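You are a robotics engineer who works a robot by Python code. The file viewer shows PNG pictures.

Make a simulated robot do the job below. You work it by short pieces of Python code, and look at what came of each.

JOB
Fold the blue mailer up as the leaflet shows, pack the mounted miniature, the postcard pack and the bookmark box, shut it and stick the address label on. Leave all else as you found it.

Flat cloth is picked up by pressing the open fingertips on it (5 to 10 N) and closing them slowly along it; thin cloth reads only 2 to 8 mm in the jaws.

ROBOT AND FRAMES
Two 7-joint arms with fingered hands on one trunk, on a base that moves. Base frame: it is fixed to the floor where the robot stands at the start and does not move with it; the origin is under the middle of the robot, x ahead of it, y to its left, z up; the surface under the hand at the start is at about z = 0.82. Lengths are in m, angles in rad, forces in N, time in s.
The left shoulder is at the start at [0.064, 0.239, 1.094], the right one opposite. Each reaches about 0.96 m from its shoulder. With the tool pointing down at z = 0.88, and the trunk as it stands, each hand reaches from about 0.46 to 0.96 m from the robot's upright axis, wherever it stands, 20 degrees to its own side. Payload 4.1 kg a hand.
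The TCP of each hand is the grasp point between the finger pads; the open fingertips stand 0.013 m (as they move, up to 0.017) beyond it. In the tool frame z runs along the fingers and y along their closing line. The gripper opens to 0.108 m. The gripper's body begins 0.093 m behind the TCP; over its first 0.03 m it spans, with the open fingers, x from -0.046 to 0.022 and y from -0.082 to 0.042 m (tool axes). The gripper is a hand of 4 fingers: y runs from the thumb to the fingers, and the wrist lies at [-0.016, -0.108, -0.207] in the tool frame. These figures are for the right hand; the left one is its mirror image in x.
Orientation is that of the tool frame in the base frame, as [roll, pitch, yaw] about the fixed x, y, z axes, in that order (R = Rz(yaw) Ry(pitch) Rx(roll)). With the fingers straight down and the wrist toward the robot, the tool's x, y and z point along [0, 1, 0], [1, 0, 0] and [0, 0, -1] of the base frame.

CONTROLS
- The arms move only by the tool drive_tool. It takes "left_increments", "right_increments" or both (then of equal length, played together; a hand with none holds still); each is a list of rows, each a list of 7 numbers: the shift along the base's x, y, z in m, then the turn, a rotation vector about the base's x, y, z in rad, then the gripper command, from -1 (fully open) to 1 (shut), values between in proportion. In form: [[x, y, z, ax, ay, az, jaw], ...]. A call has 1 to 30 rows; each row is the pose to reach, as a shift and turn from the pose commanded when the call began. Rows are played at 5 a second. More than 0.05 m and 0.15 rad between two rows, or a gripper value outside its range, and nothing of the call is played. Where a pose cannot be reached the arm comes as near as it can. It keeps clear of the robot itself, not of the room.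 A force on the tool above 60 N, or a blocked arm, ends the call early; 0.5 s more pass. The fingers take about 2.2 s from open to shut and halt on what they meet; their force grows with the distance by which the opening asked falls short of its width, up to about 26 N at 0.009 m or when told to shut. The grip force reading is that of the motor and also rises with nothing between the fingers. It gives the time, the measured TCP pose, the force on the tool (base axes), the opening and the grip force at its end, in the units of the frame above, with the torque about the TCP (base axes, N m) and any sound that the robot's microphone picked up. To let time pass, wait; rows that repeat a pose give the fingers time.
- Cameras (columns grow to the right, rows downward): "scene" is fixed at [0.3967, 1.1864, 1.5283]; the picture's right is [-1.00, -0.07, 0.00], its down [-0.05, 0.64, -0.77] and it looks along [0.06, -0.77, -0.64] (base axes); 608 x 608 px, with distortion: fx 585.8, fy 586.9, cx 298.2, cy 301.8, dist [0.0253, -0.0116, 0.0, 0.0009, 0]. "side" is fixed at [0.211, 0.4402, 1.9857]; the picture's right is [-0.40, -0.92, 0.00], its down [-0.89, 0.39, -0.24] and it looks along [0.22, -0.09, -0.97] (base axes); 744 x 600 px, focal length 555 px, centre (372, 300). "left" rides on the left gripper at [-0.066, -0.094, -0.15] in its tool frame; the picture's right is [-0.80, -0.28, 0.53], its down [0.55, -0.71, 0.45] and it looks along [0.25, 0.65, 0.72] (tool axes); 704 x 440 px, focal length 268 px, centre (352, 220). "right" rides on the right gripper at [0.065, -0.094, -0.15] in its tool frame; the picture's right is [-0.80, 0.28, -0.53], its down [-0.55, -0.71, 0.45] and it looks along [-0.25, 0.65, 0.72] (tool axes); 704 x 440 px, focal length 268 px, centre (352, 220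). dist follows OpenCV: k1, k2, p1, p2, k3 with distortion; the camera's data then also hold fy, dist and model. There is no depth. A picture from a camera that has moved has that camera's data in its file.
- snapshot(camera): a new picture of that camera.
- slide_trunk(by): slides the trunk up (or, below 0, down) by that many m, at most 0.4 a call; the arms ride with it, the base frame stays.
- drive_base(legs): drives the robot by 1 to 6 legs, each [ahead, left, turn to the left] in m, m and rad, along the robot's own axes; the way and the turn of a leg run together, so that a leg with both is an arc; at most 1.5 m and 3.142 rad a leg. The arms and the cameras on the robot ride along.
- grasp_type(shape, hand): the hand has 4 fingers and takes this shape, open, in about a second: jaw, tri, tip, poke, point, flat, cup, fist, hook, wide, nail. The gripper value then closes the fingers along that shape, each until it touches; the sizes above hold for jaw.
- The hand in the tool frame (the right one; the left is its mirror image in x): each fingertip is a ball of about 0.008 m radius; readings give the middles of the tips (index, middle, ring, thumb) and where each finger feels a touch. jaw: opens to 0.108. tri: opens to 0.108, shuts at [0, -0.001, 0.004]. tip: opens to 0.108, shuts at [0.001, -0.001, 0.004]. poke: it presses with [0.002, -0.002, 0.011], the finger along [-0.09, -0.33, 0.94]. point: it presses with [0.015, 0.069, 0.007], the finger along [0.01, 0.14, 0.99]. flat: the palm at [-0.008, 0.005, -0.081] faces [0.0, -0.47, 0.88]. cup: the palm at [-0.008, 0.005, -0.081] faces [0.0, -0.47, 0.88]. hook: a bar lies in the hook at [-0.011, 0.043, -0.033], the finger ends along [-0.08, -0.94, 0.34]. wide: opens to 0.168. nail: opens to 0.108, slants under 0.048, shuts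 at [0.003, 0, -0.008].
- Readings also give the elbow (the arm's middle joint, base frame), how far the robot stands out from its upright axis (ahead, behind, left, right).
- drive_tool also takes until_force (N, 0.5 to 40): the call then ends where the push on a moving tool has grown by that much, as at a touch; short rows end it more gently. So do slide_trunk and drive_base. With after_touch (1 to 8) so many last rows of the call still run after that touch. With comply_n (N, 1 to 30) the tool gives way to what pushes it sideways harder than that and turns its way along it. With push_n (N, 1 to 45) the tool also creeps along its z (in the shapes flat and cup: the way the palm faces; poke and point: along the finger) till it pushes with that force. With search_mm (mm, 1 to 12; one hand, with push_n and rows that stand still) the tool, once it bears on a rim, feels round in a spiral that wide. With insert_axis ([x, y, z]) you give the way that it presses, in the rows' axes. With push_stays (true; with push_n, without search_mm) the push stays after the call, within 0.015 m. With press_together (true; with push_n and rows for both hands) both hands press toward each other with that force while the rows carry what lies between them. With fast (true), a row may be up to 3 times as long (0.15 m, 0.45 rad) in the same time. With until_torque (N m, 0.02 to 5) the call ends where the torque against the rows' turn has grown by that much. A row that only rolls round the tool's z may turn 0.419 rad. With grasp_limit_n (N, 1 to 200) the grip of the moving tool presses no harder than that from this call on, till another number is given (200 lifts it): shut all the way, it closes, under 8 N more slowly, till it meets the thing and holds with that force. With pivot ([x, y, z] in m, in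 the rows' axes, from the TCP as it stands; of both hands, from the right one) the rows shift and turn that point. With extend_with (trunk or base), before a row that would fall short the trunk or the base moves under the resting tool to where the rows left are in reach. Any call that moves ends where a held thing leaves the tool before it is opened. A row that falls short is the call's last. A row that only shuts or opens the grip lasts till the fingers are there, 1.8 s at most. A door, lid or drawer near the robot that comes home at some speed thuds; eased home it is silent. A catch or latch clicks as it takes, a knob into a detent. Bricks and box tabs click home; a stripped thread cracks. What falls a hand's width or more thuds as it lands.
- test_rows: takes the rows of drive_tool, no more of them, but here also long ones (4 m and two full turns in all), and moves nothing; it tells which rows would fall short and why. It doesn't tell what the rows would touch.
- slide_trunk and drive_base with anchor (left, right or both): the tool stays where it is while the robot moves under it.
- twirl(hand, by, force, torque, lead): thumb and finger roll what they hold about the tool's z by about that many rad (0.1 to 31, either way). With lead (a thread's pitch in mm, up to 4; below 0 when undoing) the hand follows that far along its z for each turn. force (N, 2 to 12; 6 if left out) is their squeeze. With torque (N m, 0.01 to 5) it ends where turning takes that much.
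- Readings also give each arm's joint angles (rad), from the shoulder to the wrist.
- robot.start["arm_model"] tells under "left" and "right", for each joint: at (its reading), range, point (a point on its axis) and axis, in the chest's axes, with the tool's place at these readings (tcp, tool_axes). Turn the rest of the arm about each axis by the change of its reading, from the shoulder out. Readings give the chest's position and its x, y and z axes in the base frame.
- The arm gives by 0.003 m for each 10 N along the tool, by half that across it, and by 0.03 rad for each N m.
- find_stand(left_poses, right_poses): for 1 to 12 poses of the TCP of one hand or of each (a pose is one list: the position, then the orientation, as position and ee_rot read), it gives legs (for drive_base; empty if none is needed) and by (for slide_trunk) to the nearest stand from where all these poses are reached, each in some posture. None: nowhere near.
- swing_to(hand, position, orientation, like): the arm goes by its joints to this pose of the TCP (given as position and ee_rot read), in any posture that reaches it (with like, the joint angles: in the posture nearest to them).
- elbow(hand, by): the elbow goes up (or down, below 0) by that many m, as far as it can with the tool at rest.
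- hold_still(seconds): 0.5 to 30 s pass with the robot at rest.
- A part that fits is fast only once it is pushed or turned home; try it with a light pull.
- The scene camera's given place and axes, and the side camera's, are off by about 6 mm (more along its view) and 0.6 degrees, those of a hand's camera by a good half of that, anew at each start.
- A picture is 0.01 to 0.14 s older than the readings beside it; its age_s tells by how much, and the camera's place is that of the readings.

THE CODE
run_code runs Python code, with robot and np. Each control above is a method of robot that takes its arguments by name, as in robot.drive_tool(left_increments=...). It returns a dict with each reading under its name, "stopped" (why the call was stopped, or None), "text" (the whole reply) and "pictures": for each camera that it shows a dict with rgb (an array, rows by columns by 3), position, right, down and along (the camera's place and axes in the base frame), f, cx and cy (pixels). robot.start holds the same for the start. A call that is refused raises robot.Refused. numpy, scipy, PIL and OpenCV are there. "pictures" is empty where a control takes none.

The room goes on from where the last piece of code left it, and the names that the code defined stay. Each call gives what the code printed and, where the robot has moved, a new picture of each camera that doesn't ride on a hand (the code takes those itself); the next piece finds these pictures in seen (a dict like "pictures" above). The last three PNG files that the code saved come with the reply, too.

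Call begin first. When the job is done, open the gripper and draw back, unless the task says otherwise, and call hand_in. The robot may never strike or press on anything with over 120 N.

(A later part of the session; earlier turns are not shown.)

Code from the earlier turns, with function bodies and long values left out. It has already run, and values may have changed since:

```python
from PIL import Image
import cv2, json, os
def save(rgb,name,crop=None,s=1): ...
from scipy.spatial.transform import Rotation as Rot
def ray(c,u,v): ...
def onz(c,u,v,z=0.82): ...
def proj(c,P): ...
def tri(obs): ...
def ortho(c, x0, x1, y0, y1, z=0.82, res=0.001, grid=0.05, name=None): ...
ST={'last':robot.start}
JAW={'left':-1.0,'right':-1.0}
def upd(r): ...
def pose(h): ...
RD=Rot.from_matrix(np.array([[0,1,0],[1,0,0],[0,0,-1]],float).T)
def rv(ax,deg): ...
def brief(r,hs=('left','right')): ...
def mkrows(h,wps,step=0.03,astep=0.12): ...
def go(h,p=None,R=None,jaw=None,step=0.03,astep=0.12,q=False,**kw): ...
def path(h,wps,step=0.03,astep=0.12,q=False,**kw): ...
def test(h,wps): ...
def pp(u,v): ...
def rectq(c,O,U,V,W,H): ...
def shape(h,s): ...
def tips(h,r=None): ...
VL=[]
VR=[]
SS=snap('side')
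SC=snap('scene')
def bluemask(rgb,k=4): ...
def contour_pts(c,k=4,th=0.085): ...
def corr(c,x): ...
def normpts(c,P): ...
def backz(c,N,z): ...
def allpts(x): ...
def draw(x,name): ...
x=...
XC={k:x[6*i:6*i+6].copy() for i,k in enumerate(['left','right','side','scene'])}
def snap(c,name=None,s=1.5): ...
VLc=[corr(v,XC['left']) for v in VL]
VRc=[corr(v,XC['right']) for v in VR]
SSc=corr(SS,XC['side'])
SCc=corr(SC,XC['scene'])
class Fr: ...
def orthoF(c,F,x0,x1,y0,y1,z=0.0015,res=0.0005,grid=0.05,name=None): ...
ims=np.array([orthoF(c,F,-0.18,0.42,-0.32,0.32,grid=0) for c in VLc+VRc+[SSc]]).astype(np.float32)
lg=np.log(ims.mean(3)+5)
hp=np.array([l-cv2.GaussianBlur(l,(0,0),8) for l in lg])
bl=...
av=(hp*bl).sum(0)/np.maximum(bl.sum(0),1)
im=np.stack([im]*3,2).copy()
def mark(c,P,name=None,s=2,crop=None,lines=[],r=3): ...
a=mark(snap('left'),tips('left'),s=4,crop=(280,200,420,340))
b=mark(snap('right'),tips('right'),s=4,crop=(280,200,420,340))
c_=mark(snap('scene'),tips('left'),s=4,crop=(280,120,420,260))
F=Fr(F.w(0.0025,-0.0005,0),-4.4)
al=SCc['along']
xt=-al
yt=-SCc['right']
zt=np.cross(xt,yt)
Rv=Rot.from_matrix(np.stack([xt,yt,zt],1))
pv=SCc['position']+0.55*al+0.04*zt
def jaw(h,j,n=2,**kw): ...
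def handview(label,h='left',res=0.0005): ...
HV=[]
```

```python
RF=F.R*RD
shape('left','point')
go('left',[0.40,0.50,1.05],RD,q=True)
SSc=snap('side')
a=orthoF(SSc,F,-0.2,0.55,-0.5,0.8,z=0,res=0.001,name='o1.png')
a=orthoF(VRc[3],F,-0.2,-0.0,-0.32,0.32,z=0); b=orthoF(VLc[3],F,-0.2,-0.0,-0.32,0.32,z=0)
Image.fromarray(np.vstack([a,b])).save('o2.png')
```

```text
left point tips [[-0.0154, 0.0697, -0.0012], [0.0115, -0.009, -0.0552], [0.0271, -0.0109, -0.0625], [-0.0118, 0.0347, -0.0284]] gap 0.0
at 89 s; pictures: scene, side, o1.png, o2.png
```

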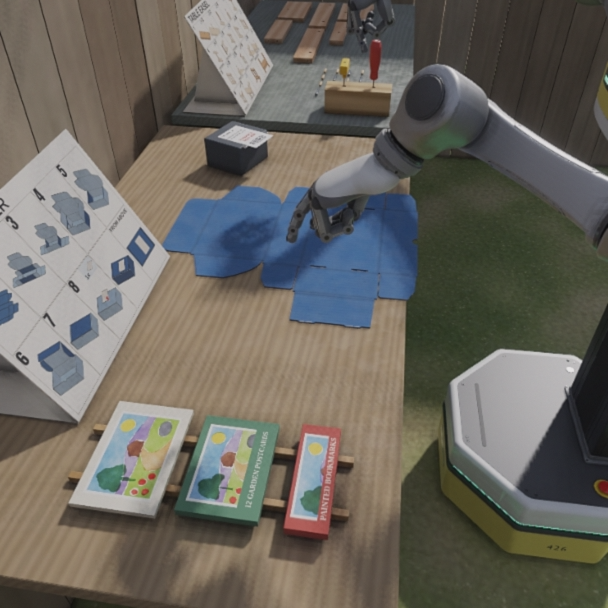

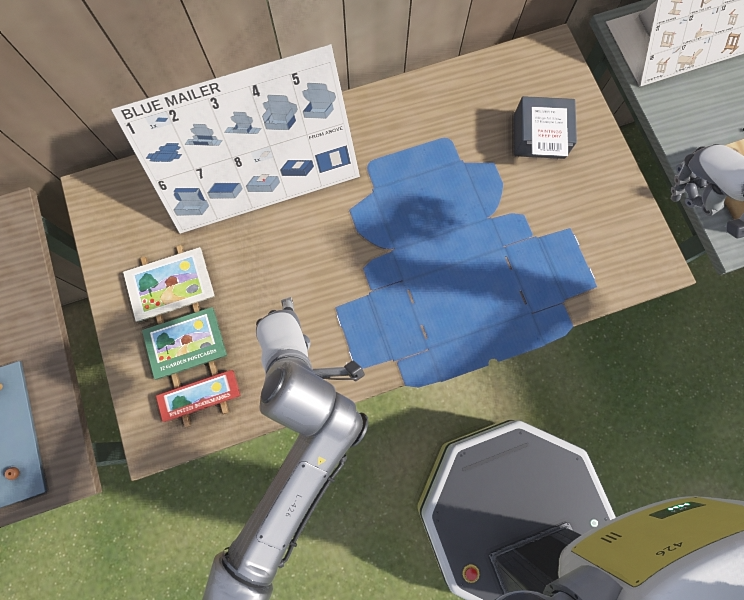

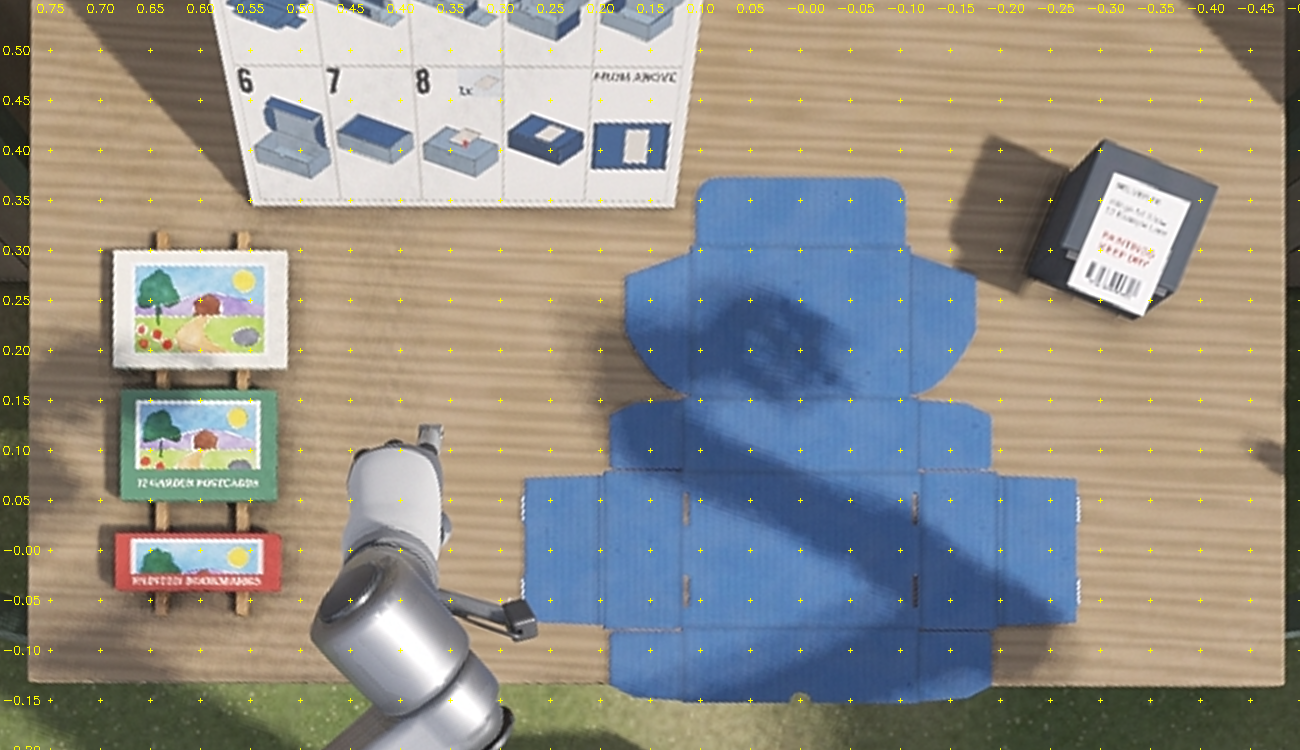

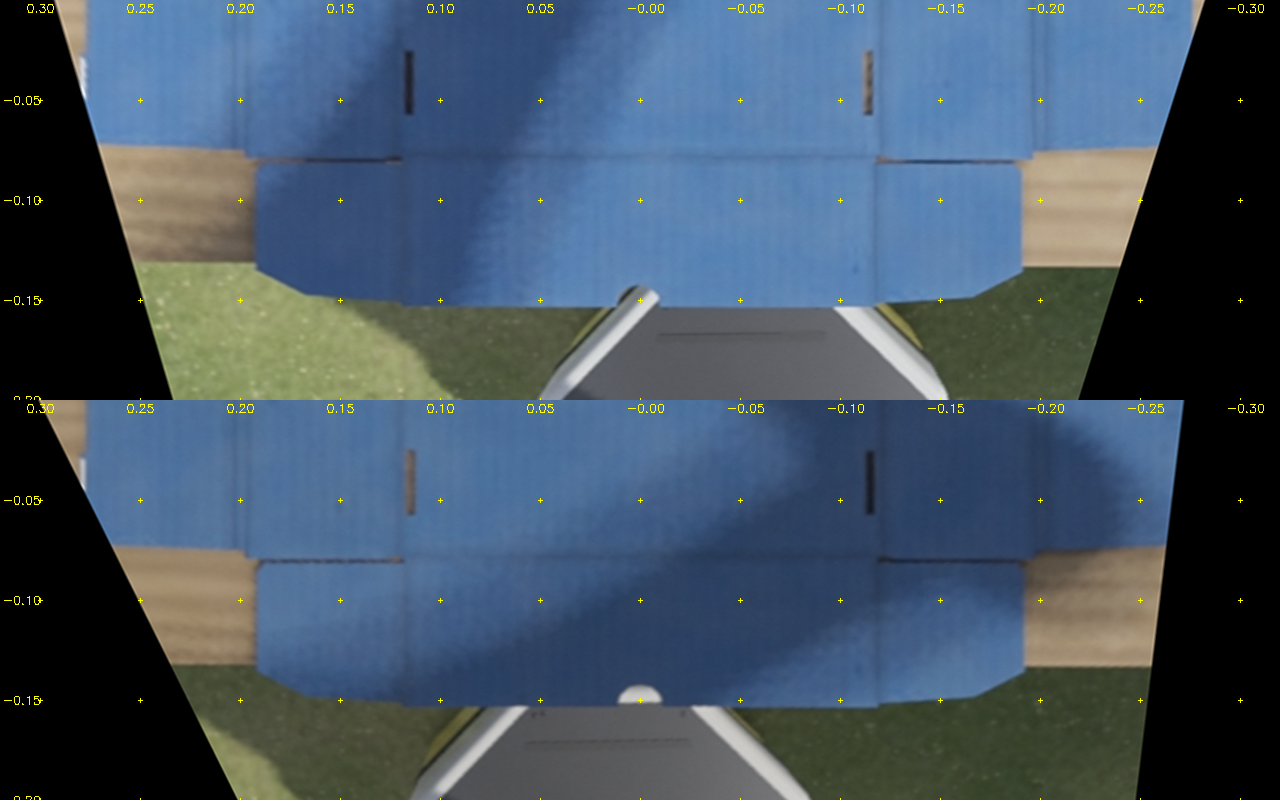

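```python
def tiptool(h,i=0): return np.array(ST['last'][h+'_fingertips'][i])
def tp(tipw,R,tt): return np.array(tipw)-R.apply(tt)
def still(s=0.6): return upd(robot.hold_still(seconds=s))
def Rf(yaw=0,pitch=0,roll=0,Fx=None):
    # pitch>0: fingers swing forward (toward tool +y); roll about the forward axis; yaw about vertical
    Fx=Fx or F
    return Fx.R*rv('z',yaw)*rv('x',roll)*rv('y',-pitch)*RD
shape('right','flat'); still(1.0)
print(ST['last']['left_fingertips'],ST['last']['right_fingertips'])
RLh=Rf(-75,0); tl=tiptool('left',0)
RRf=Rf(0,10); tr=tiptool('right',1)
test('left',[(tp(F.w(0.03,0.06,0.10),RLh,tl),RLh),(tp(F.w(0.03,0.06,0.0),RLh,tl),RLh)])
test('right',[(tp(F.w(-0.18,-0.04,0.10),RRf,tr),RRf),(tp(F.w(-0.18,-0.04,-0.018),RRf,tr),RRf),(tp(F.w(-0.06,-0.04,0.05),RRf,tr),RRf)])
```

```text
right flat tips [[0.0121, 0.0991, -0.0214], [-0.0116, 0.1087, -0.0136], [-0.0352, 0.0998, -0.0208], [0.0134, 0.051, -0.0276]] gap 0.1039
[[-0.0151, 0.068, 0.0007], [0.011, -0.0083, -0.0606], [0.0277, -0.0097, -0.0684], [-0.0104, 0.0341, -0.0306]] [[0.0133, 0.104, -0.0266], [-0.0117, 0.1139, -0.0218], [-0.0349, 0.1052, -0.0263], [0.0148, 0.0529, -0.0299]]
every row is in reach
left fingertips at the last pose, as now bent (base frame): [[0.422, 0.195, 0.82], [0.433, 0.274, 0.88], [0.449, 0.279, 0.888], [0.419, 0.229, 0.85]]
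right hand would fall short: row 1, 2, 3 (row 1: joint 4, 6 at its end (1 is at the shoulder); short by 0.387 m and 0.157 rad; another posture of the arm reaches the last pose; with extend_with the robot looks for a place from which the rows are in reach)
right fingertips at the last pose, as now bent (base frame): [[0.315, 0.128, 0.872], [0.324, 0.103, 0.868], [0.312, 0.08, 0.871], [0.265, 0.133, 0.866]]
at 91 s; pictures: scene, side
```

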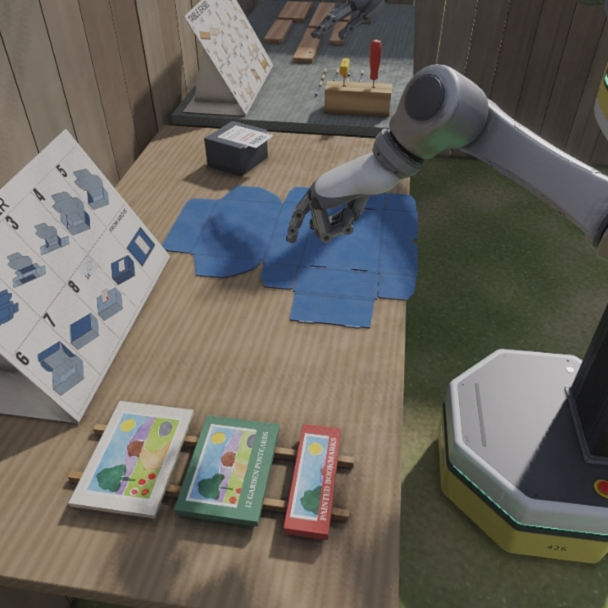

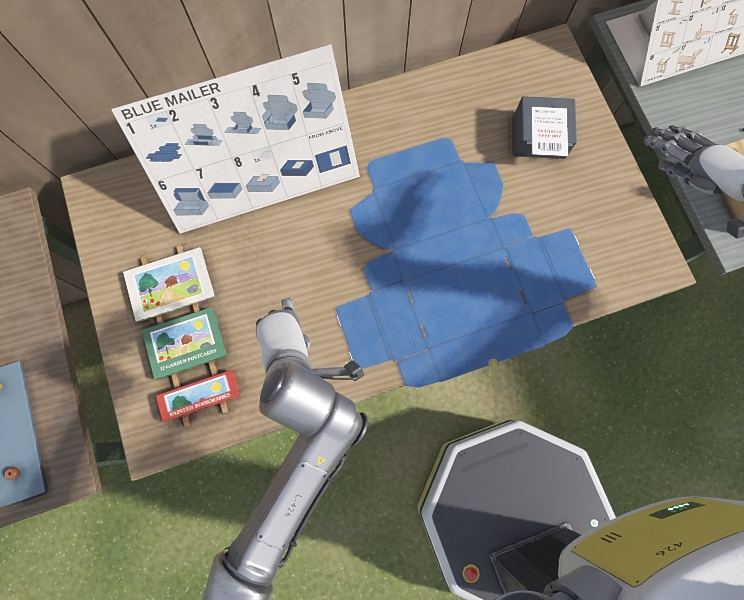

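```python
AM=robot.start['arm_model']
def rodr(a,t):
    K=np.array([[0,-a[2],a[1]],[a[2],0,-a[0]],[-a[1],a[0],0]]); return np.eye(3)+np.sin(t)*K+(1-np.cos(t))*K@K
MD={}
for h in ('left','right'):
    m=AM[h]; ax=np.array(m['axis']); ax/=np.linalg.norm(ax,axis=1,keepdims=True)
    T=np.array(m['tool_axes']).T; U_,_,Vt=np.linalg.svd(T)
    MD[h]=dict(at=np.array(m['at']),rng=np.array(m['range']),pt=np.array(m['point']),ax=ax,tcp=np.array(m['tcp']),T=U_@Vt)
def fk(h,q):
    m=MD[h]; R=np.eye(3); t=np.zeros(3); P=[];A=[]
    for i in range(7):
        p=R@m['pt'][i]+t; a=R@m['ax'][i]; P.append(p);A.append(a)
        Ri=rodr(a,q[i]-m['at'][i]); R=Ri@R; t=Ri@(t-p)+p
    return R@m['tcp']+t, R@m['T'], np.array(P), np.array(A)
def chest(r=None):
    r=r or ST['last']; A=np.array(r['chest axes']); return np.array(r['chest position']),A
for h in ('left','right'):
    p,R,P,A=fk(h,ST['last'][h+'_joint angles']); c,CA=chest()
    print(h,c+CA@p,c+CA.T@p,pose(h)[0],c+CA@P[3],ST['last'][h+'_elbow'])
    print(np.linalg.norm(P[3]-P[1]),np.linalg.norm(P[5]-P[3]),(P-p)@R)
def ik(h,p,R,q0,ch=None,it=60,mid=0.05):
    c,CA=ch or chest(); pc=CA.T@(np.array(p)-c); Rc=CA.T@R.as_matrix(); q=np.array(q0,float); rg=MD[h]['rng']; lo=rg[:,0]+0.03; hi=rg[:,1]-0.03
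    for k in range(it):
        pf,Rf_,P,A=fk(h,q); e=np.concatenate([pc-pf,0.3*Rot.from_matrix(Rc@Rf_.T).as_rotvec()])
        J=np.vstack([np.cross(A,pf-P).T,0.3*A.T])
        u=(q-(lo+hi)/2)/((hi-lo)/2); g=-mid*u**5*(k<it-15)
        if np.linalg.norm(e)<3e-4 and np.abs(g).max()<0.01: break
        w=np.ones(7)
        for rep in range(3):
            Jw=J*w; Jp=Jw.T@np.linalg.inv(Jw@Jw.T+1e-4*np.eye(6)); dq=Jp@e+(np.eye(7)-Jp@Jw)@(g*w); dq*=w
            bad=((q>=hi-1e-6)&(dq>0))|((q<=lo+1e-6)&(dq<0))
            if not bad.any(): break
            w[bad]=0
        s=np.abs(dq).max(); q=np.clip(q+dq*min(1,0.25/(s+1e-9)),lo,hi)
    pf,Rf_,P,A=fk(h,q); e=np.concatenate([pc-pf,0.3*Rot.from_matrix(Rc@Rf_.T).as_rotvec()])
    return q,np.linalg.norm(e),c+P@CA.T
def mkchest(x,y,hd,z): return np.array([x,y,z]),rv('z',np.degrees(hd)).as_matrix()
def qnow(h): return np.array(ST['last'][h+'_joint angles'])
PLs=[(tp(F.w(0.03,0.06,0.0),RLh,tl),RLh)]
PRs=[(tp(F.w(-0.18,-0.04,0.10),RRf,tr),RRf),(tp(F.w(-0.18,-0.04,-0.018),RRf,tr),RRf),(tp(F.w(-0.06,-0.04,0.05),RRf,tr),RRf)]
for z in (1.1,1.25,1.4):
  for bx in (-0.25,-0.3,-0.35,-0.4):
    for by in (0.15,0.25):
        ch=mkchest(bx,by,-0.06,z)
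        print(z,bx,by,[round(ik('left',p,R,qnow('left'),ch)[1],3) for p,R in PLs],[round(ik('right',p,R,qnow('right'),ch)[1],3) for p,R in PRs])
```

```text
left [0.3515 0.5631 1.0564] [0.3955 0.498  1.0527] [0.3982 0.4999 1.0507] [-0.0429  0.7486  1.2001] [0.0265, 0.7326, 1.1983]
0.3841421642846828 0.3427919458388998 [[-0.1985 -0.5108 -0.1993]
 [-0.1262 -0.497  -0.201 ]
 [-0.0165 -0.4675 -0.1847]
 [ 0.2315 -0.3681 -0.1466]
 [ 0.1636 -0.2814 -0.153 ]
 [ 0.0162 -0.1083 -0.207 ]
 [ 0.0162 -0.0752 -0.1631]]
right [ 0.393  -0.1372  1.1048] [ 0.3567 -0.2025  1.1012] [ 0.3594 -0.1988  1.1006] [ 0.0853 -0.4353  1.2358] [0.0172, -0.4627, 1.2342]
0.38415296845025393 0.3431770623157861 [[ 0.1672 -0.4913 -0.1482]
 [ 0.0949 -0.4795 -0.1547]
 [-0.0147 -0.4459 -0.1482]
 [-0.2615 -0.3375 -0.136 ]
 [-0.1839 -0.2601 -0.1481]
 [-0.0162 -0.1082 -0.207 ]
 [-0.0162 -0.0751 -0.1631]]
1.1 -0.25 0.15 [np.float64(0.0)] [np.float64(0.076), np.float64(0.0), np.float64(0.0)]
1.1 -0.25 0.25 [np.float64(0.0)] [np.float64(0.041), np.float64(0.0), np.float64(0.0)]
1.1 -0.3 0.15 [np.float64(0.0)] [np.float64(0.048), np.float64(0.0), np.float64(0.0)]
1.1 -0.3 0.25 [np.float64(0.0)] [np.float64(0.015), np.float64(0.0), np.float64(0.0)]
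1.1 -0.35 0.15 [np.float64(0.0)] [np.float64(0.014), np.float64(0.0), np.float64(0.0)]
1.1 -0.35 0.25 [np.float64(0.0)] [np.float64(0.0), np.float64(0.0), np.float64(0.0)]
1.1 -0.4 0.15 [np.float64(0.0)] [np.float64(0.0), np.float64(0.0), np.float64(0.0)]
1.1 -0.4 0.25 [np.float64(0.001)] [np.float64(0.007), np.float64(0.0), np.float64(0.0)]
1.25 -0.25 0.15 [np.float64(0.0)] [np.float64(0.0), np.float64(0.0), np.float64(0.0)]
1.25 -0.25 0.25 [np.float64(0.0)] [np.float64(0.0), np.float64(0.0), np.float64(0.0)]
1.25 -0.3 0.15 [np.float64(0.0)] [np.float64(0.0), np.float64(0.0), np.float64(0.0)]
1.25 -0.3 0.25 [np.float64(0.0)] [np.float64(0.0), np.float64(0.0), np.float64(0.0)]
1.25 -0.35 0.15 [np.float64(0.0)] [np.float64(0.0), np.float64(0.0), np.float64(0.0)]
1.25 -0.35 0.25 [np.float64(0.0)] [np.float64(0.0), np.float64(0.0), np.float64(0.0)]
1.25 -0.4 0.15 [np.float64(0.026)] [np.float64(0.0), np.float64(0.0), np.float64(0.0)]
1.25 -0.4 0.25 [np.float64(0.039)] [np.float64(0.0), np.float64(0.0), np.float64(0.0)]
1.4 -0.25 0.15 [np.float64(0.0)] [np.float64(0.0), np.float64(0.0), np.float64(0.0)]
1.4 -0.25 0.25 [np.float64(0.0)] [np.float64(0.0), np.float64(0.0), np.float64(0.0)]
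1.4 -0.3 0.15 [np.float64(0.001)] [np.float64(0.0), np.float64(0.0), np.float64(0.0)]
1.4 -0.3 0.25 [np.float64(0.011)] [np.float64(0.0), np.float64(0.0), np.float64(0.0)]
1.4 -0.35 0.15 [np.float64(0.045)] [np.float64(0.0), np.float64(0.0), np.float64(0.0)]
1.4 -0.35 0.25 [np.float64(0.062)] [np.float64(0.0), np.float64(0.0), np.float64(0.0)]
1.4 -0.4 0.15 [np.float64(0.095)] [np.float64(0.0), np.float64(0.0), np.float64(0.0)]
1.4 -0.4 0.25 [np.float64(0.097)] [np.float64(0.0), np.float64(0.0), np.float64(0.0)]
at 91 s; pictures: none, as the robot has not moved
```

```python
def chest(r=None):
    r=r or ST['last']; A=np.array(r['chest axes']); return np.array(r['chest position']),A.T
def base_to(x,y,hd=None,**kw):
    bx,by,bh=ST['last']['robot x, y, heading']; hd=bh if hd is None else hd
    d=rv('z',-np.degrees(bh)).apply([x-bx,y-by,0])
    legs=[[float(d[0]),float(d[1]),0.0]]
    if abs(hd-bh)>0.005: legs.append([0.0,0.0,float(hd-bh)])
    r=upd(robot.drive_base(legs=legs,**kw)); print('base',r['robot x, y, heading'],r['stopped']); return r
base_to(-0.29,0.19,-0.077)
r=upd(robot.slide_trunk(by=0.03)); brief(r); print(chest()[0])
test('left',[(tp(F.w(0.03,0.06,0.10),RLh,tl),RLh),(tp(F.w(0.03,0.06,0.0),RLh,tl),RLh)])
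test('right',[(tp(F.w(-0.18,-0.04,0.10),RRf,tr),RRf),(tp(F.w(-0.18,-0.04,-0.018),RRf,tr),RRf),(tp(F.w(-0.06,-0.04,0.05),RRf,tr),RRf)])
```

```text
base [-0.293, 0.1892, -0.073] None
t=94.4 stopped=None
 left p=[0.31   0.5402 1.0804] rot=[ 3.14  -0.004  1.556] F=[0.5, 0.4, 0.2] T=[-0.01, 0.02, -0.04] gap=0.0000 ff=0.1
 right p=[ 0.2607 -0.1591  1.1295] rot=[-3.14  -0.003  1.549] F=[0.0, -0.4, 0.1] T=[0.04, -0.02, -0.01] gap=0.1039 ff=0.1
[-0.2852  0.1888  1.2764]
every row is in reach
left fingertips at the last pose, as now bent (base frame): [[0.421, 0.196, 0.821], [0.433, 0.275, 0.881], [0.448, 0.28, 0.889], [0.419, 0.23, 0.851]]
every row is in reach
right fingertips at the last pose, as now bent (base frame): [[0.312, 0.129, 0.875], [0.321, 0.103, 0.87], [0.31, 0.081, 0.874], [0.262, 0.134, 0.869]]
at 94 s; pictures: scene, side
```

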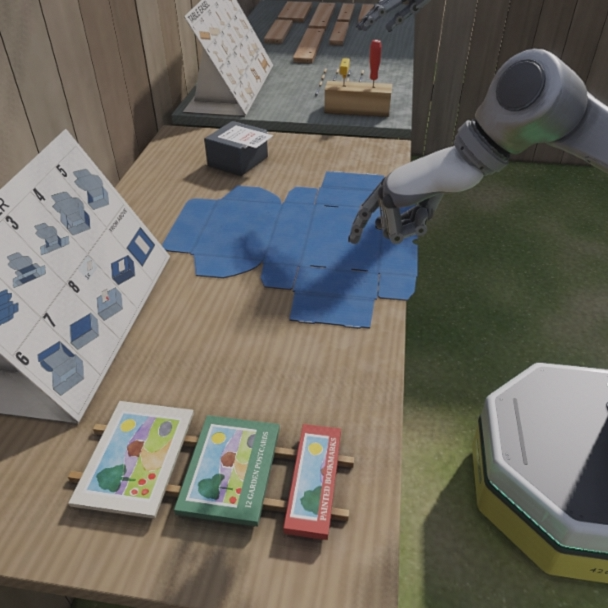

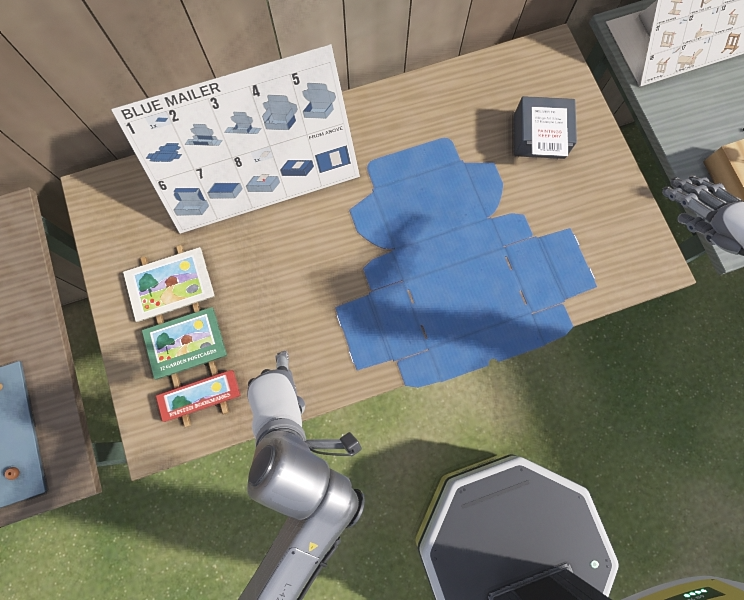

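```python
def Tm(R=np.eye(3),t=(0,0,0)):
    M=np.eye(4);M[:3,:3]=R;M[:3,3]=t;return M
def hinge(org,dirdeg,ang):
    # child frame: x outward from the crease, y along the crease, z the inside face
    return Tm(t=(org[0],org[1],0))@Tm(rv('z',dirdeg).as_matrix())@Tm(rv('y',-ang).as_matrix())
ANG0=dict(f=0,b=0,fl=0,fr=0,bl=0,br=0,lid=0,tuck=0,dl=0,dr=0,sl=0,sr=0,il=0,ir=0)
def panels(A,Fx=None):
    Fx=Fx or F; a=dict(ANG0); a.update(A)
    B=Tm(Fx.R.as_matrix(),Fx.o)@Tm(t=(0,0,0.001)); T={'base':B}; P={}
    P['base']=[(-.0775,-.119),(.0775,-.119),(.0775,.119),(-.0775,.119)]
    T['f']=B@hinge((-.0775,0),180,a['f']); P['f']=[(0,-.1168),(.075,-.1168),(.075,.1168),(0,.1168)]
    T['b']=B@hinge((.0775,0),0,a['b']); P['b']=[(0,-.1168),(.0755,-.1168),(.0755,.1168),(0,.1168)]
    ear=[(0,.003),(.073,.003),(.073,.058),(.049,.070),(0,.073)]
    for k,par,s in (('fl','f',-1),('fr','f',1),('bl','b',1),('br','b',-1)):
        T[k]=T[par]@hinge((0,s*.1168),90*s,a[k]); P[k]=[(u,-s*v) for u,v in ear]
    T['lid']=T['b']@hinge((.0755,0),0,a['lid']); P['lid']=[(0,-.1097),(.1495,-.1097),(.1495,.1097),(0,.1097)]
    T['tuck']=T['lid']@hinge((.1495,0),0,a['tuck']); P['tuck']=[(0,-.103),(.048,-.103),(.062,-.097),(.0675,-.083),(.0675,.083),(.062,.097),(.048,.103),(0,.103)]
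    dust=[(0,.002),(.012,.005),(.028,.015),(.045,.034),(.0645,.067),(.0645,.12),(0,.142)]
    for k,s in (('dl',1),('dr',-1)):
        T[k]=T['lid']@hinge((0,s*.1097),90*s,a[k]); P[k]=[(u,-s*v) for u,v in dust]
    for k,i,s in (('sl','il',1),('sr','ir',-1)):
        T[k]=B@hinge((0,s*.119),90*s,a[k]); P[k]=[(0,-.0775),(.0765,-.0775),(.0765,.0775),(0,.0775)]
        T[i]=T[k]@hinge((.0765,0),0,a[i]/2)@hinge((.0057,0),0,a[i]/2); P[i]=[(0,-.074),(.073,-.0705),(.073,.0705),(0,.074)]
    W={k:np.array([(T[k]@[u,v,0,1])[:3] for u,v in P[k]]) for k in P}
    return T,P,W
def wire(A,Fx=None,only=None):
    W=panels(A,Fx)[2]; return [np.vstack([w,w[:1]]) for k,w in W.items() if only is None or k in only]
go('left',tp(F.w(0.03,0.06,0.04),RLh,tl),RLh,q=True); still(); tl=tiptool('left')
r=go('left',tp(F.w(0.03,0.06,0.0),RLh,tl),RLh,step=0.003,until_force=4); print(F.l(tips('left')))
path('right',[(tp(F.w(-0.19,-0.04,0.10),RRf,tr),RRf),(tp(F.w(-0.185,-0.04,-0.018),RRf,tr),RRf)]); r=still(); brief(r); print(F.l(tips('right')))
mark(snap('right'),tips('right'),'r.png',lines=wire({}));mark(snap('left'),tips('left'),'l.png',lines=wire({}));
```

```text
t=101.4 stopped=stopped in row 14 (left hand): the force on the tool changed by as much as was asked; the commanded pose now lies on the row's line, as far along as the tool got
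 left p=[0.4232 0.2675 0.8286] rot=[3.133 0.001 0.184] F=[0.4, 0.4, 1.3] T=[-0.08, -0.02, 0.01] gap=0.1036 ff=0.0
  | left_touch: [[-0.015, 0.0682, 0.0054], -, -, -]
  | left joints allow a turn about the tool's z of: [0.698, -3.142]
  | stopped in row 14 (left hand): the force on the tool changed by as much as was asked; the commanded pose now lies on the row's line, as far along as the tool got
[[0.0297 0.062  0.0108]
 [0.0351 0.143  0.0691]
 [0.0509 0.1487 0.0769]
 [0.0254 0.0963 0.0395]]
t=103.6 stopped=None
 right p=[ 0.2075 -0.0684  1.0541] rot=[ 3.083 -0.005  1.532] F=[-1.0, -0.2, -0.5] T=[-0.02, 0.0, 0.01] gap=0.1039 ff=0.0
  | left_touch: [[-0.0164, 0.0683, 0.0056], -, -, -]
  | right hand out of reach, approached as far as the arm can: row 5 (row 5: joint 4, 6 at its end (1 is at the shoulder); short by 0.01 m and 0.0 rad)
  | right joints allow a turn about the tool's z of: [0.0, -4.538]
t=104.2 stopped=None
 left p=[0.422  0.2671 0.8291] rot=[3.136 0.002 0.185] F=[0.4, 0.2, 3.1] T=[-0.16, 0.03, -0.01] gap=0.0000 ff=0.1
 right p=[ 0.2075 -0.0682  1.0541] rot=[ 3.083 -0.005  1.532] F=[0.8, 0.1, 0.9] T=[0.01, -0.02, -0.03] gap=0.1039 ff=0.0
  | left_touch: [[-0.0149, 0.0681, 0.0062], -, -, -]
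[[-0.0609 -0.2026  0.2668]
 [-0.0498 -0.2272  0.2625]
 [-0.0572 -0.2503  0.2657]
 [-0.1121 -0.2031  0.2671]]
at 104 s; pictures: scene, side, r.png, l.png
```

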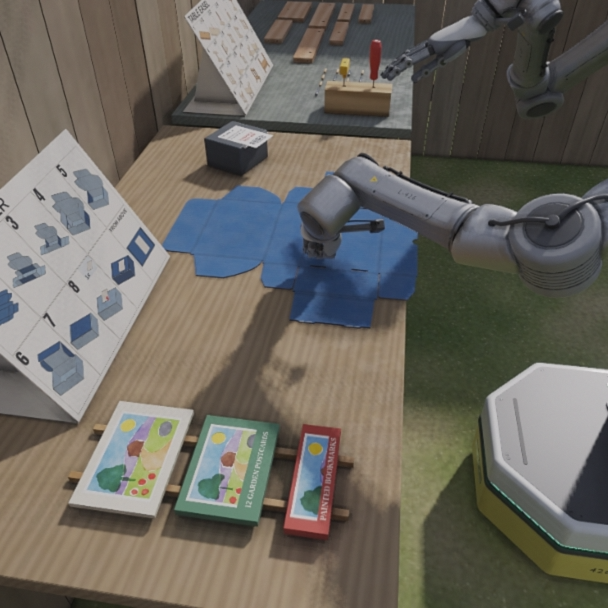

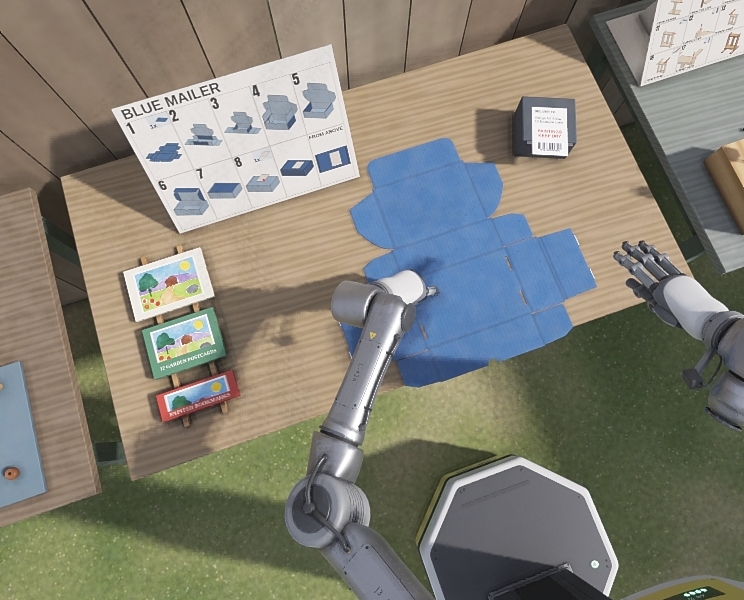

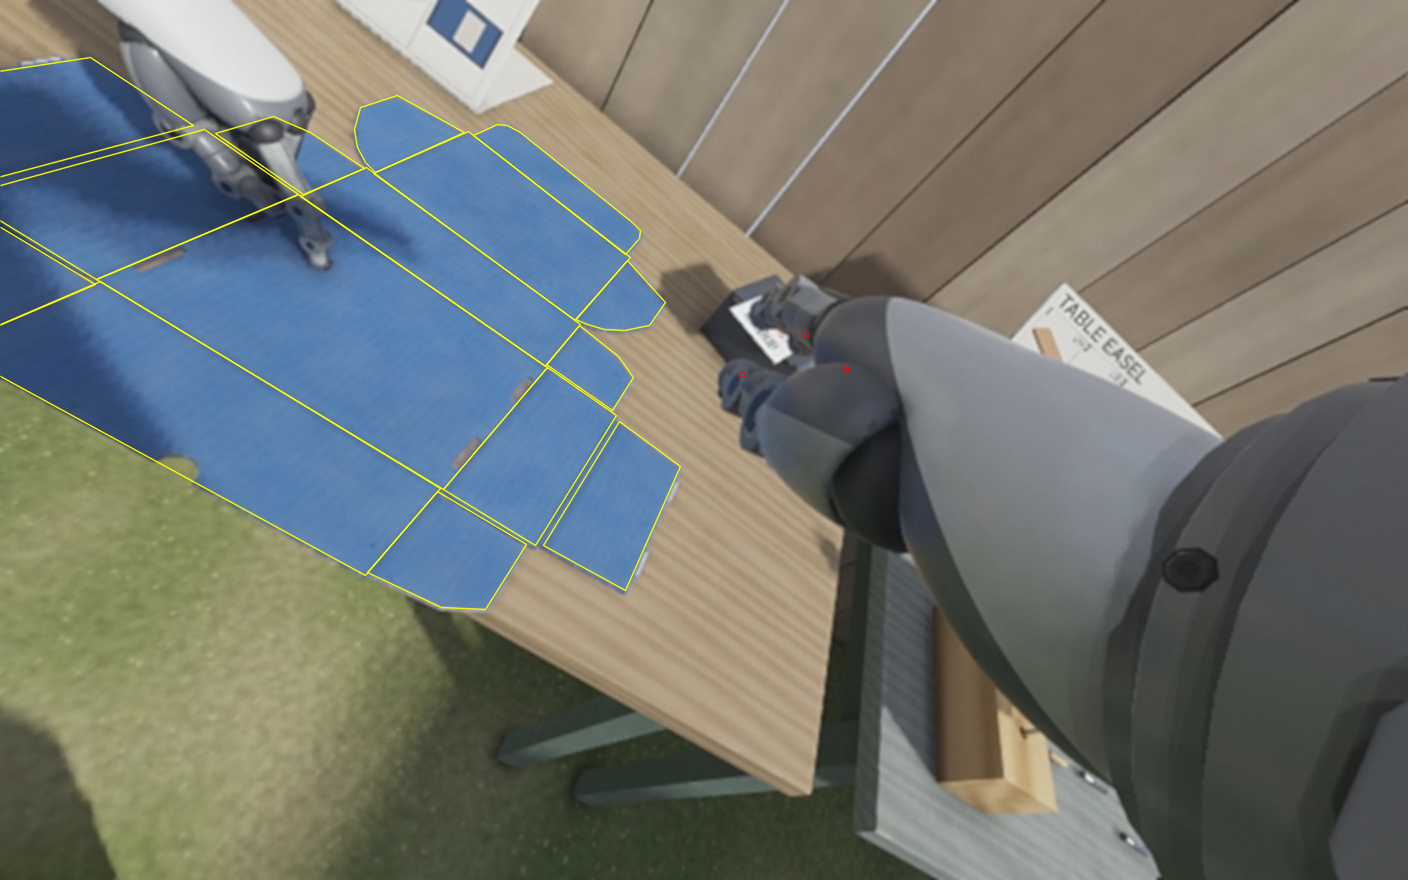

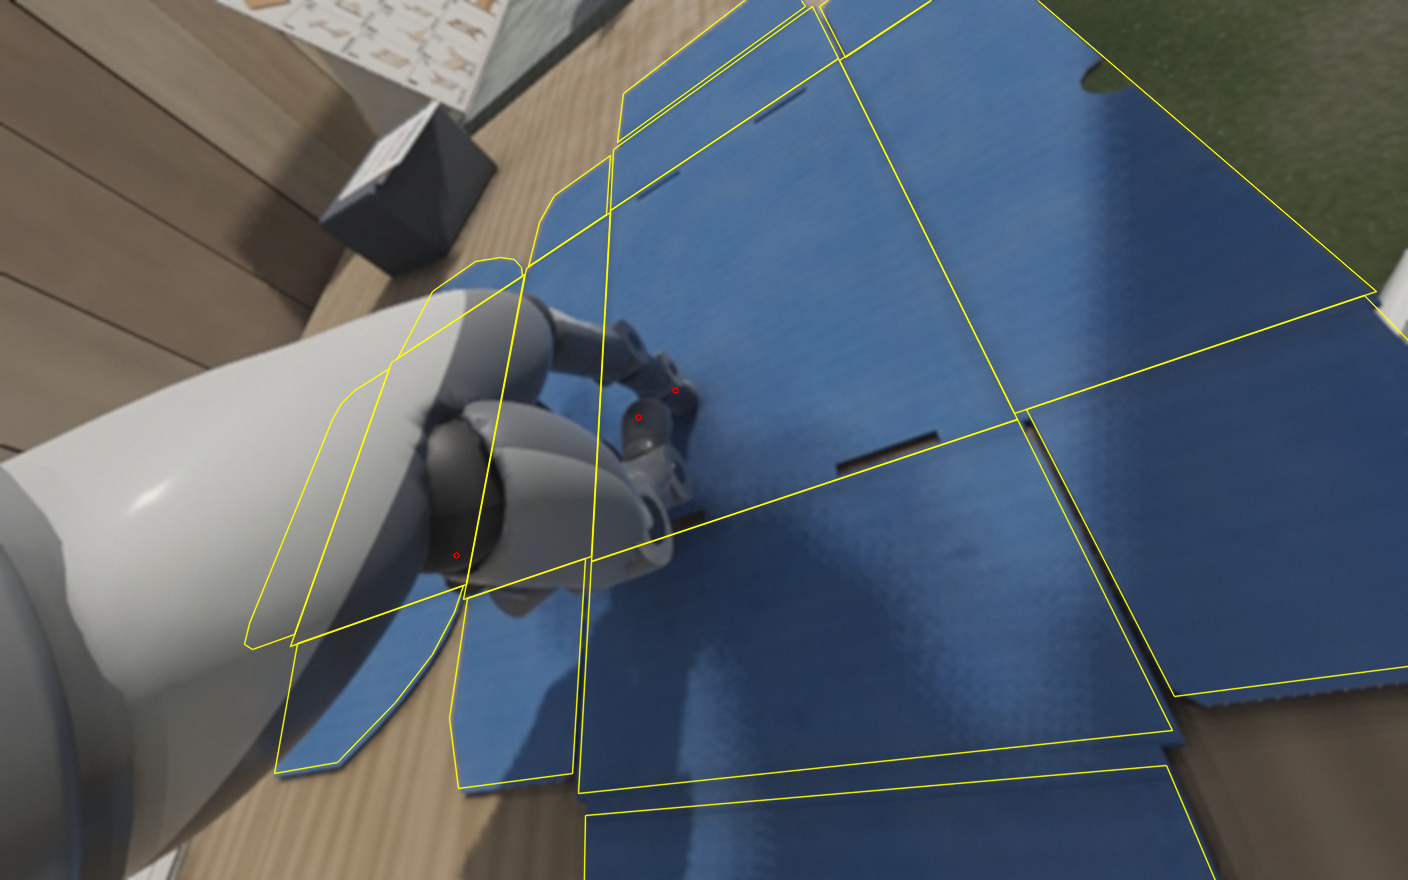

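```python
class Short(Exception): pass
def rebase(rows,b):
    Rb=Rot.from_rotvec(b[3:6])
    return [[float(v) for v in list(np.array(x[:3])-b[:3])+list((Rot.from_rotvec(x[3:6])*Rb.inv()).as_rotvec())+[x[6]]] for x in rows]
def pretest(d):
    n=len(list(d.values())[0]); idx=np.unique(np.round(np.linspace(0,n-1,min(n,30))).astype(int))
    t=robot.test_rows(**{h+'_increments':[rows[i] for i in idx] for h,rows in d.items()})['text']
    return ('would fall short' not in t), t
def play(d,q=False,check=True,**kw):
    if check:
        ok,t=pretest(d)
        if not ok: print(t); raise Short('not moved')
    d=dict(d)
    while True:
        ch={h:rows[:30] for h,rows in d.items()}; d={h:rows[30:] for h,rows in d.items()}
        r=upd(robot.drive_tool(**{h+'_increments':c for h,c in ch.items()},**kw))
        for h in ch: JAW[h]=ch[h][-1][6]
        if 'out of reach' in r['text']: brief(r,tuple(ch)); raise Short('fell short')
        if r['stopped'] or not list(d.values())[0]: break
        d={h:rebase(rows,np.array(ch[h][-1])) for h,rows in d.items()}
    if not q or r['stopped']: brief(r,tuple(ch))
    return r
def path(h,wps,step=0.03,astep=0.12,q=False,check=True,**kw):
    return play({h:mkrows(h,wps,step,astep)},q,check,**kw)
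def test(h,wps):
    ok,t=pretest({h:mkrows(h,wps)}); print(t.split('\n')[0]); return ok
def brief(r,hs=('left','right')):
    s='t=%.1f stopped=%s'%(r['t'],(r['stopped'] or 'None')[:90])
    for h in hs:
        s+='\n %s pF=%s F=%s T=%s gap=%.4f ff=%.1f q=%s'%(h,F.l(r[h+'_position']),r[h+'_force'],r[h+'_torque'],r[h+'_finger_gap'],r[h+'_finger_force'],np.round(r[h+'_joint angles'],2))
    for l in r['text'].split('\n'):
        k=l.split(':')[0]
        if not any(k.endswith(e) for e in ['position','ee_rot','force','torque','gap','shape','fingertips','angles','elbow','axes','stands out','heading','up)',"z of"]) and k!='t' and not k.startswith('stopped in'): s+='\n  | '+l
    print(s)
w=[(tp(F.w(-0.05,-0.2,0.12),RRf,tr),RRf),(tp(F.w(-0.19,-0.04,0.06),RRf,tr),RRf),(tp(F.w(-0.185,-0.04,-0.018),RRf,tr),RRf)]
path('right',w); r=still(); brief(r); print(F.l(tips('right')))
mark(snap('right'),tips('right'),'r.png',lines=wire({}),s=1.5);
```

```text
t=108.7 stopped=None
 right pF=[-0.2957 -0.0275 -0.0624] F=[-1.7, -0.2, -0.2] T=[0.01, -0.01, 0.0] gap=0.1039 ff=0.0 q=[-0.09  0.27 -1.11  1.95 -0.7  -1.31  1.17]
  | left_touch: [[-0.0152, 0.0669, 0.0065], -, -, -]
t=109.3 stopped=None
 left pF=[0.0278 0.1317 0.009 ] F=[0.0, -0.7, 2.4] T=[-0.19, 0.02, -0.01] gap=0.0000 ff=0.0 q=[ 0.88  0.6  -0.91  1.29  1.47 -1.   -0.74]
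 right pF=[-0.2961 -0.0277 -0.0622] F=[-0.1, -1.2, 0.2] T=[0.0, 0.0, 0.0] gap=0.1039 ff=0.0 q=[-0.09  0.27 -1.11  1.95 -0.7  -1.31  1.16]
  | left_touch: [[-0.016, 0.0681, 0.0055], -, -, -]
[[-0.1981 -0.014  -0.0185]
 [-0.1875 -0.039  -0.0215]
 [-0.196  -0.0618 -0.019 ]
 [-0.2491 -0.0127 -0.0238]]
at 109 s; pictures: scene, side, r.png
```

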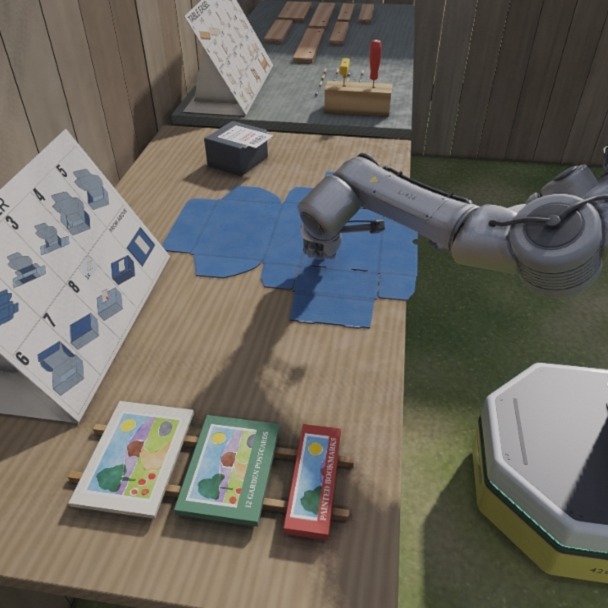

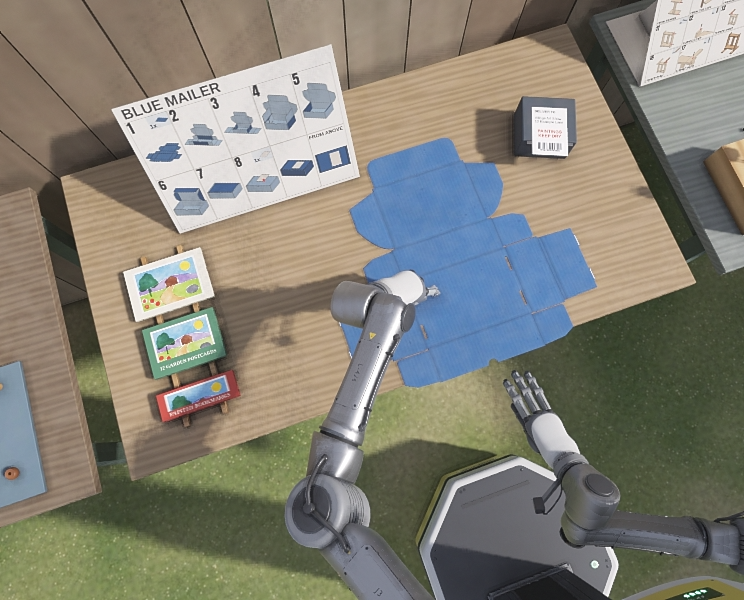

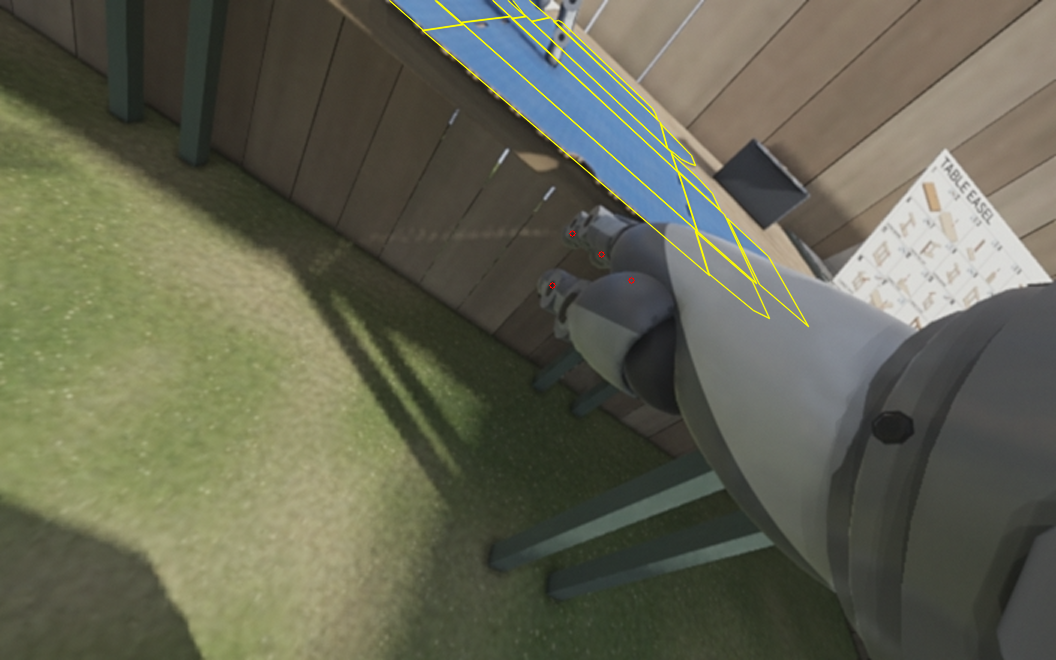

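```python
def nudge(h,d,n=1,q=True,**kw):
    d=np.array(d,float); rows=[[float(v) for v in d*(i+1)/n]+[0,0,0,JAW[h]] for i in range(n)]
    return play({h:rows},q,False,**kw)
nudge('left',[0,0,-0.0012]); r=still(); print(r['left_force'])
tr=tiptool('right',1); r=still(1.5); f0=np.array(r['right_force']); print(f0)
def arcF(th,r,y,off=0.009):
    t=np.radians(th); return F.w(-0.0775-r*np.cos(t)-off*np.sin(t),y,0.001+r*np.sin(t)-off*np.cos(t))
path('right',[(tp(F.w(-0.147,-0.04,-0.018),RRf,tr),RRf),(tp(F.w(-0.147,-0.04,0.011),RRf,tr),RRf)],step=0.006); r=still(1.5); brief(r)
path('right',[(tp(arcF(t,0.062,-0.04),RRf,tr),RRf) for t in (25,35,45)],step=0.006); r=still(1.5); brief(r); print(F.l(tips('right')))
mark(snap('right'),tips('right'),'r.png',lines=wire({'f':45}),s=1.5);mark(snap('left'),tips('right'),'l.png',lines=wire({'f':45}),s=1.5);
```

```text
[-0.8, -0.7, 2.4]
[-0.3 -0.5 -0.1]
t=114.8 stopped=None
 right pF=[-0.2556 -0.0275 -0.03  ] F=[-0.2, -1.0, -2.2] T=[0.03, 0.16, -0.01] gap=0.1039 ff=0.1 q=[-0.    0.24 -1.06  1.99 -0.6  -1.38  1.09]
  | left_touch: [[-0.0165, 0.0697, 0.0063], -, -, -]
  | right_touch: [-, [-0.0107, 0.1126, -0.0314], -, -]
t=116.3 stopped=None
 left pF=[0.0269 0.131  0.0092] F=[1.1, -1.3, 4.8] T=[-0.37, 0.0, 0.0] gap=0.1035 ff=0.1 q=[ 0.87  0.61 -0.9   1.29  1.47 -1.   -0.74]
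 right pF=[-0.2553 -0.0276 -0.03  ] F=[0.1, -1.4, -1.7] T=[0.04, 0.13, 0.01] gap=0.1039 ff=0.1 q=[-0.    0.24 -1.06  1.99 -0.6  -1.38  1.09]
  | left_touch: [[-0.0187, 0.0716, 0.0048], -, -, -]
  | right_touch: [-, [-0.0115, 0.1118, -0.0295], -, -]
t=118.3 stopped=None
 right pF=[-0.2364 -0.0287 -0.0026] F=[-4.0, -1.6, -2.5] T=[0.09, -0.03, -0.18] gap=0.1039 ff=0.1 q=[ 0.04  0.22 -1.02  2.03 -0.56 -1.44  1.03]
  | left_touch: [[-0.0181, 0.0733, 0.0056], -, -, -]
  | right_touch: [-, [-0.0108, 0.1109, -0.0361], -, -]
t=119.8 stopped=None
 left pF=[0.0293 0.1299 0.0126] F=[6.2, -0.6, 10.6] T=[-0.76, 0.0, 0.42] gap=0.0000 ff=0.1 q=[ 0.87  0.61 -0.9   1.29  1.47 -0.99 -0.73]
 right pF=[-0.2362 -0.0286 -0.0028] F=[-3.4, -0.2, -2.2] T=[0.1, 0.05, -0.14] gap=0.1039 ff=0.0 q=[ 0.04  0.22 -1.02  2.03 -0.56 -1.44  1.03]
  | left_touch: [[-0.0193, 0.0719, 0.0049], -, -, -]
  | right_touch: [-, [-0.0111, 0.1118, -0.0374], -, -]
[[-0.1383 -0.0156  0.0414]
 [-0.1264 -0.04    0.039 ]
 [-0.137  -0.0632  0.0404]
 [-0.1892 -0.0139  0.0358]]
at 120 s; pictures: scene, side, r.png, l.png
```

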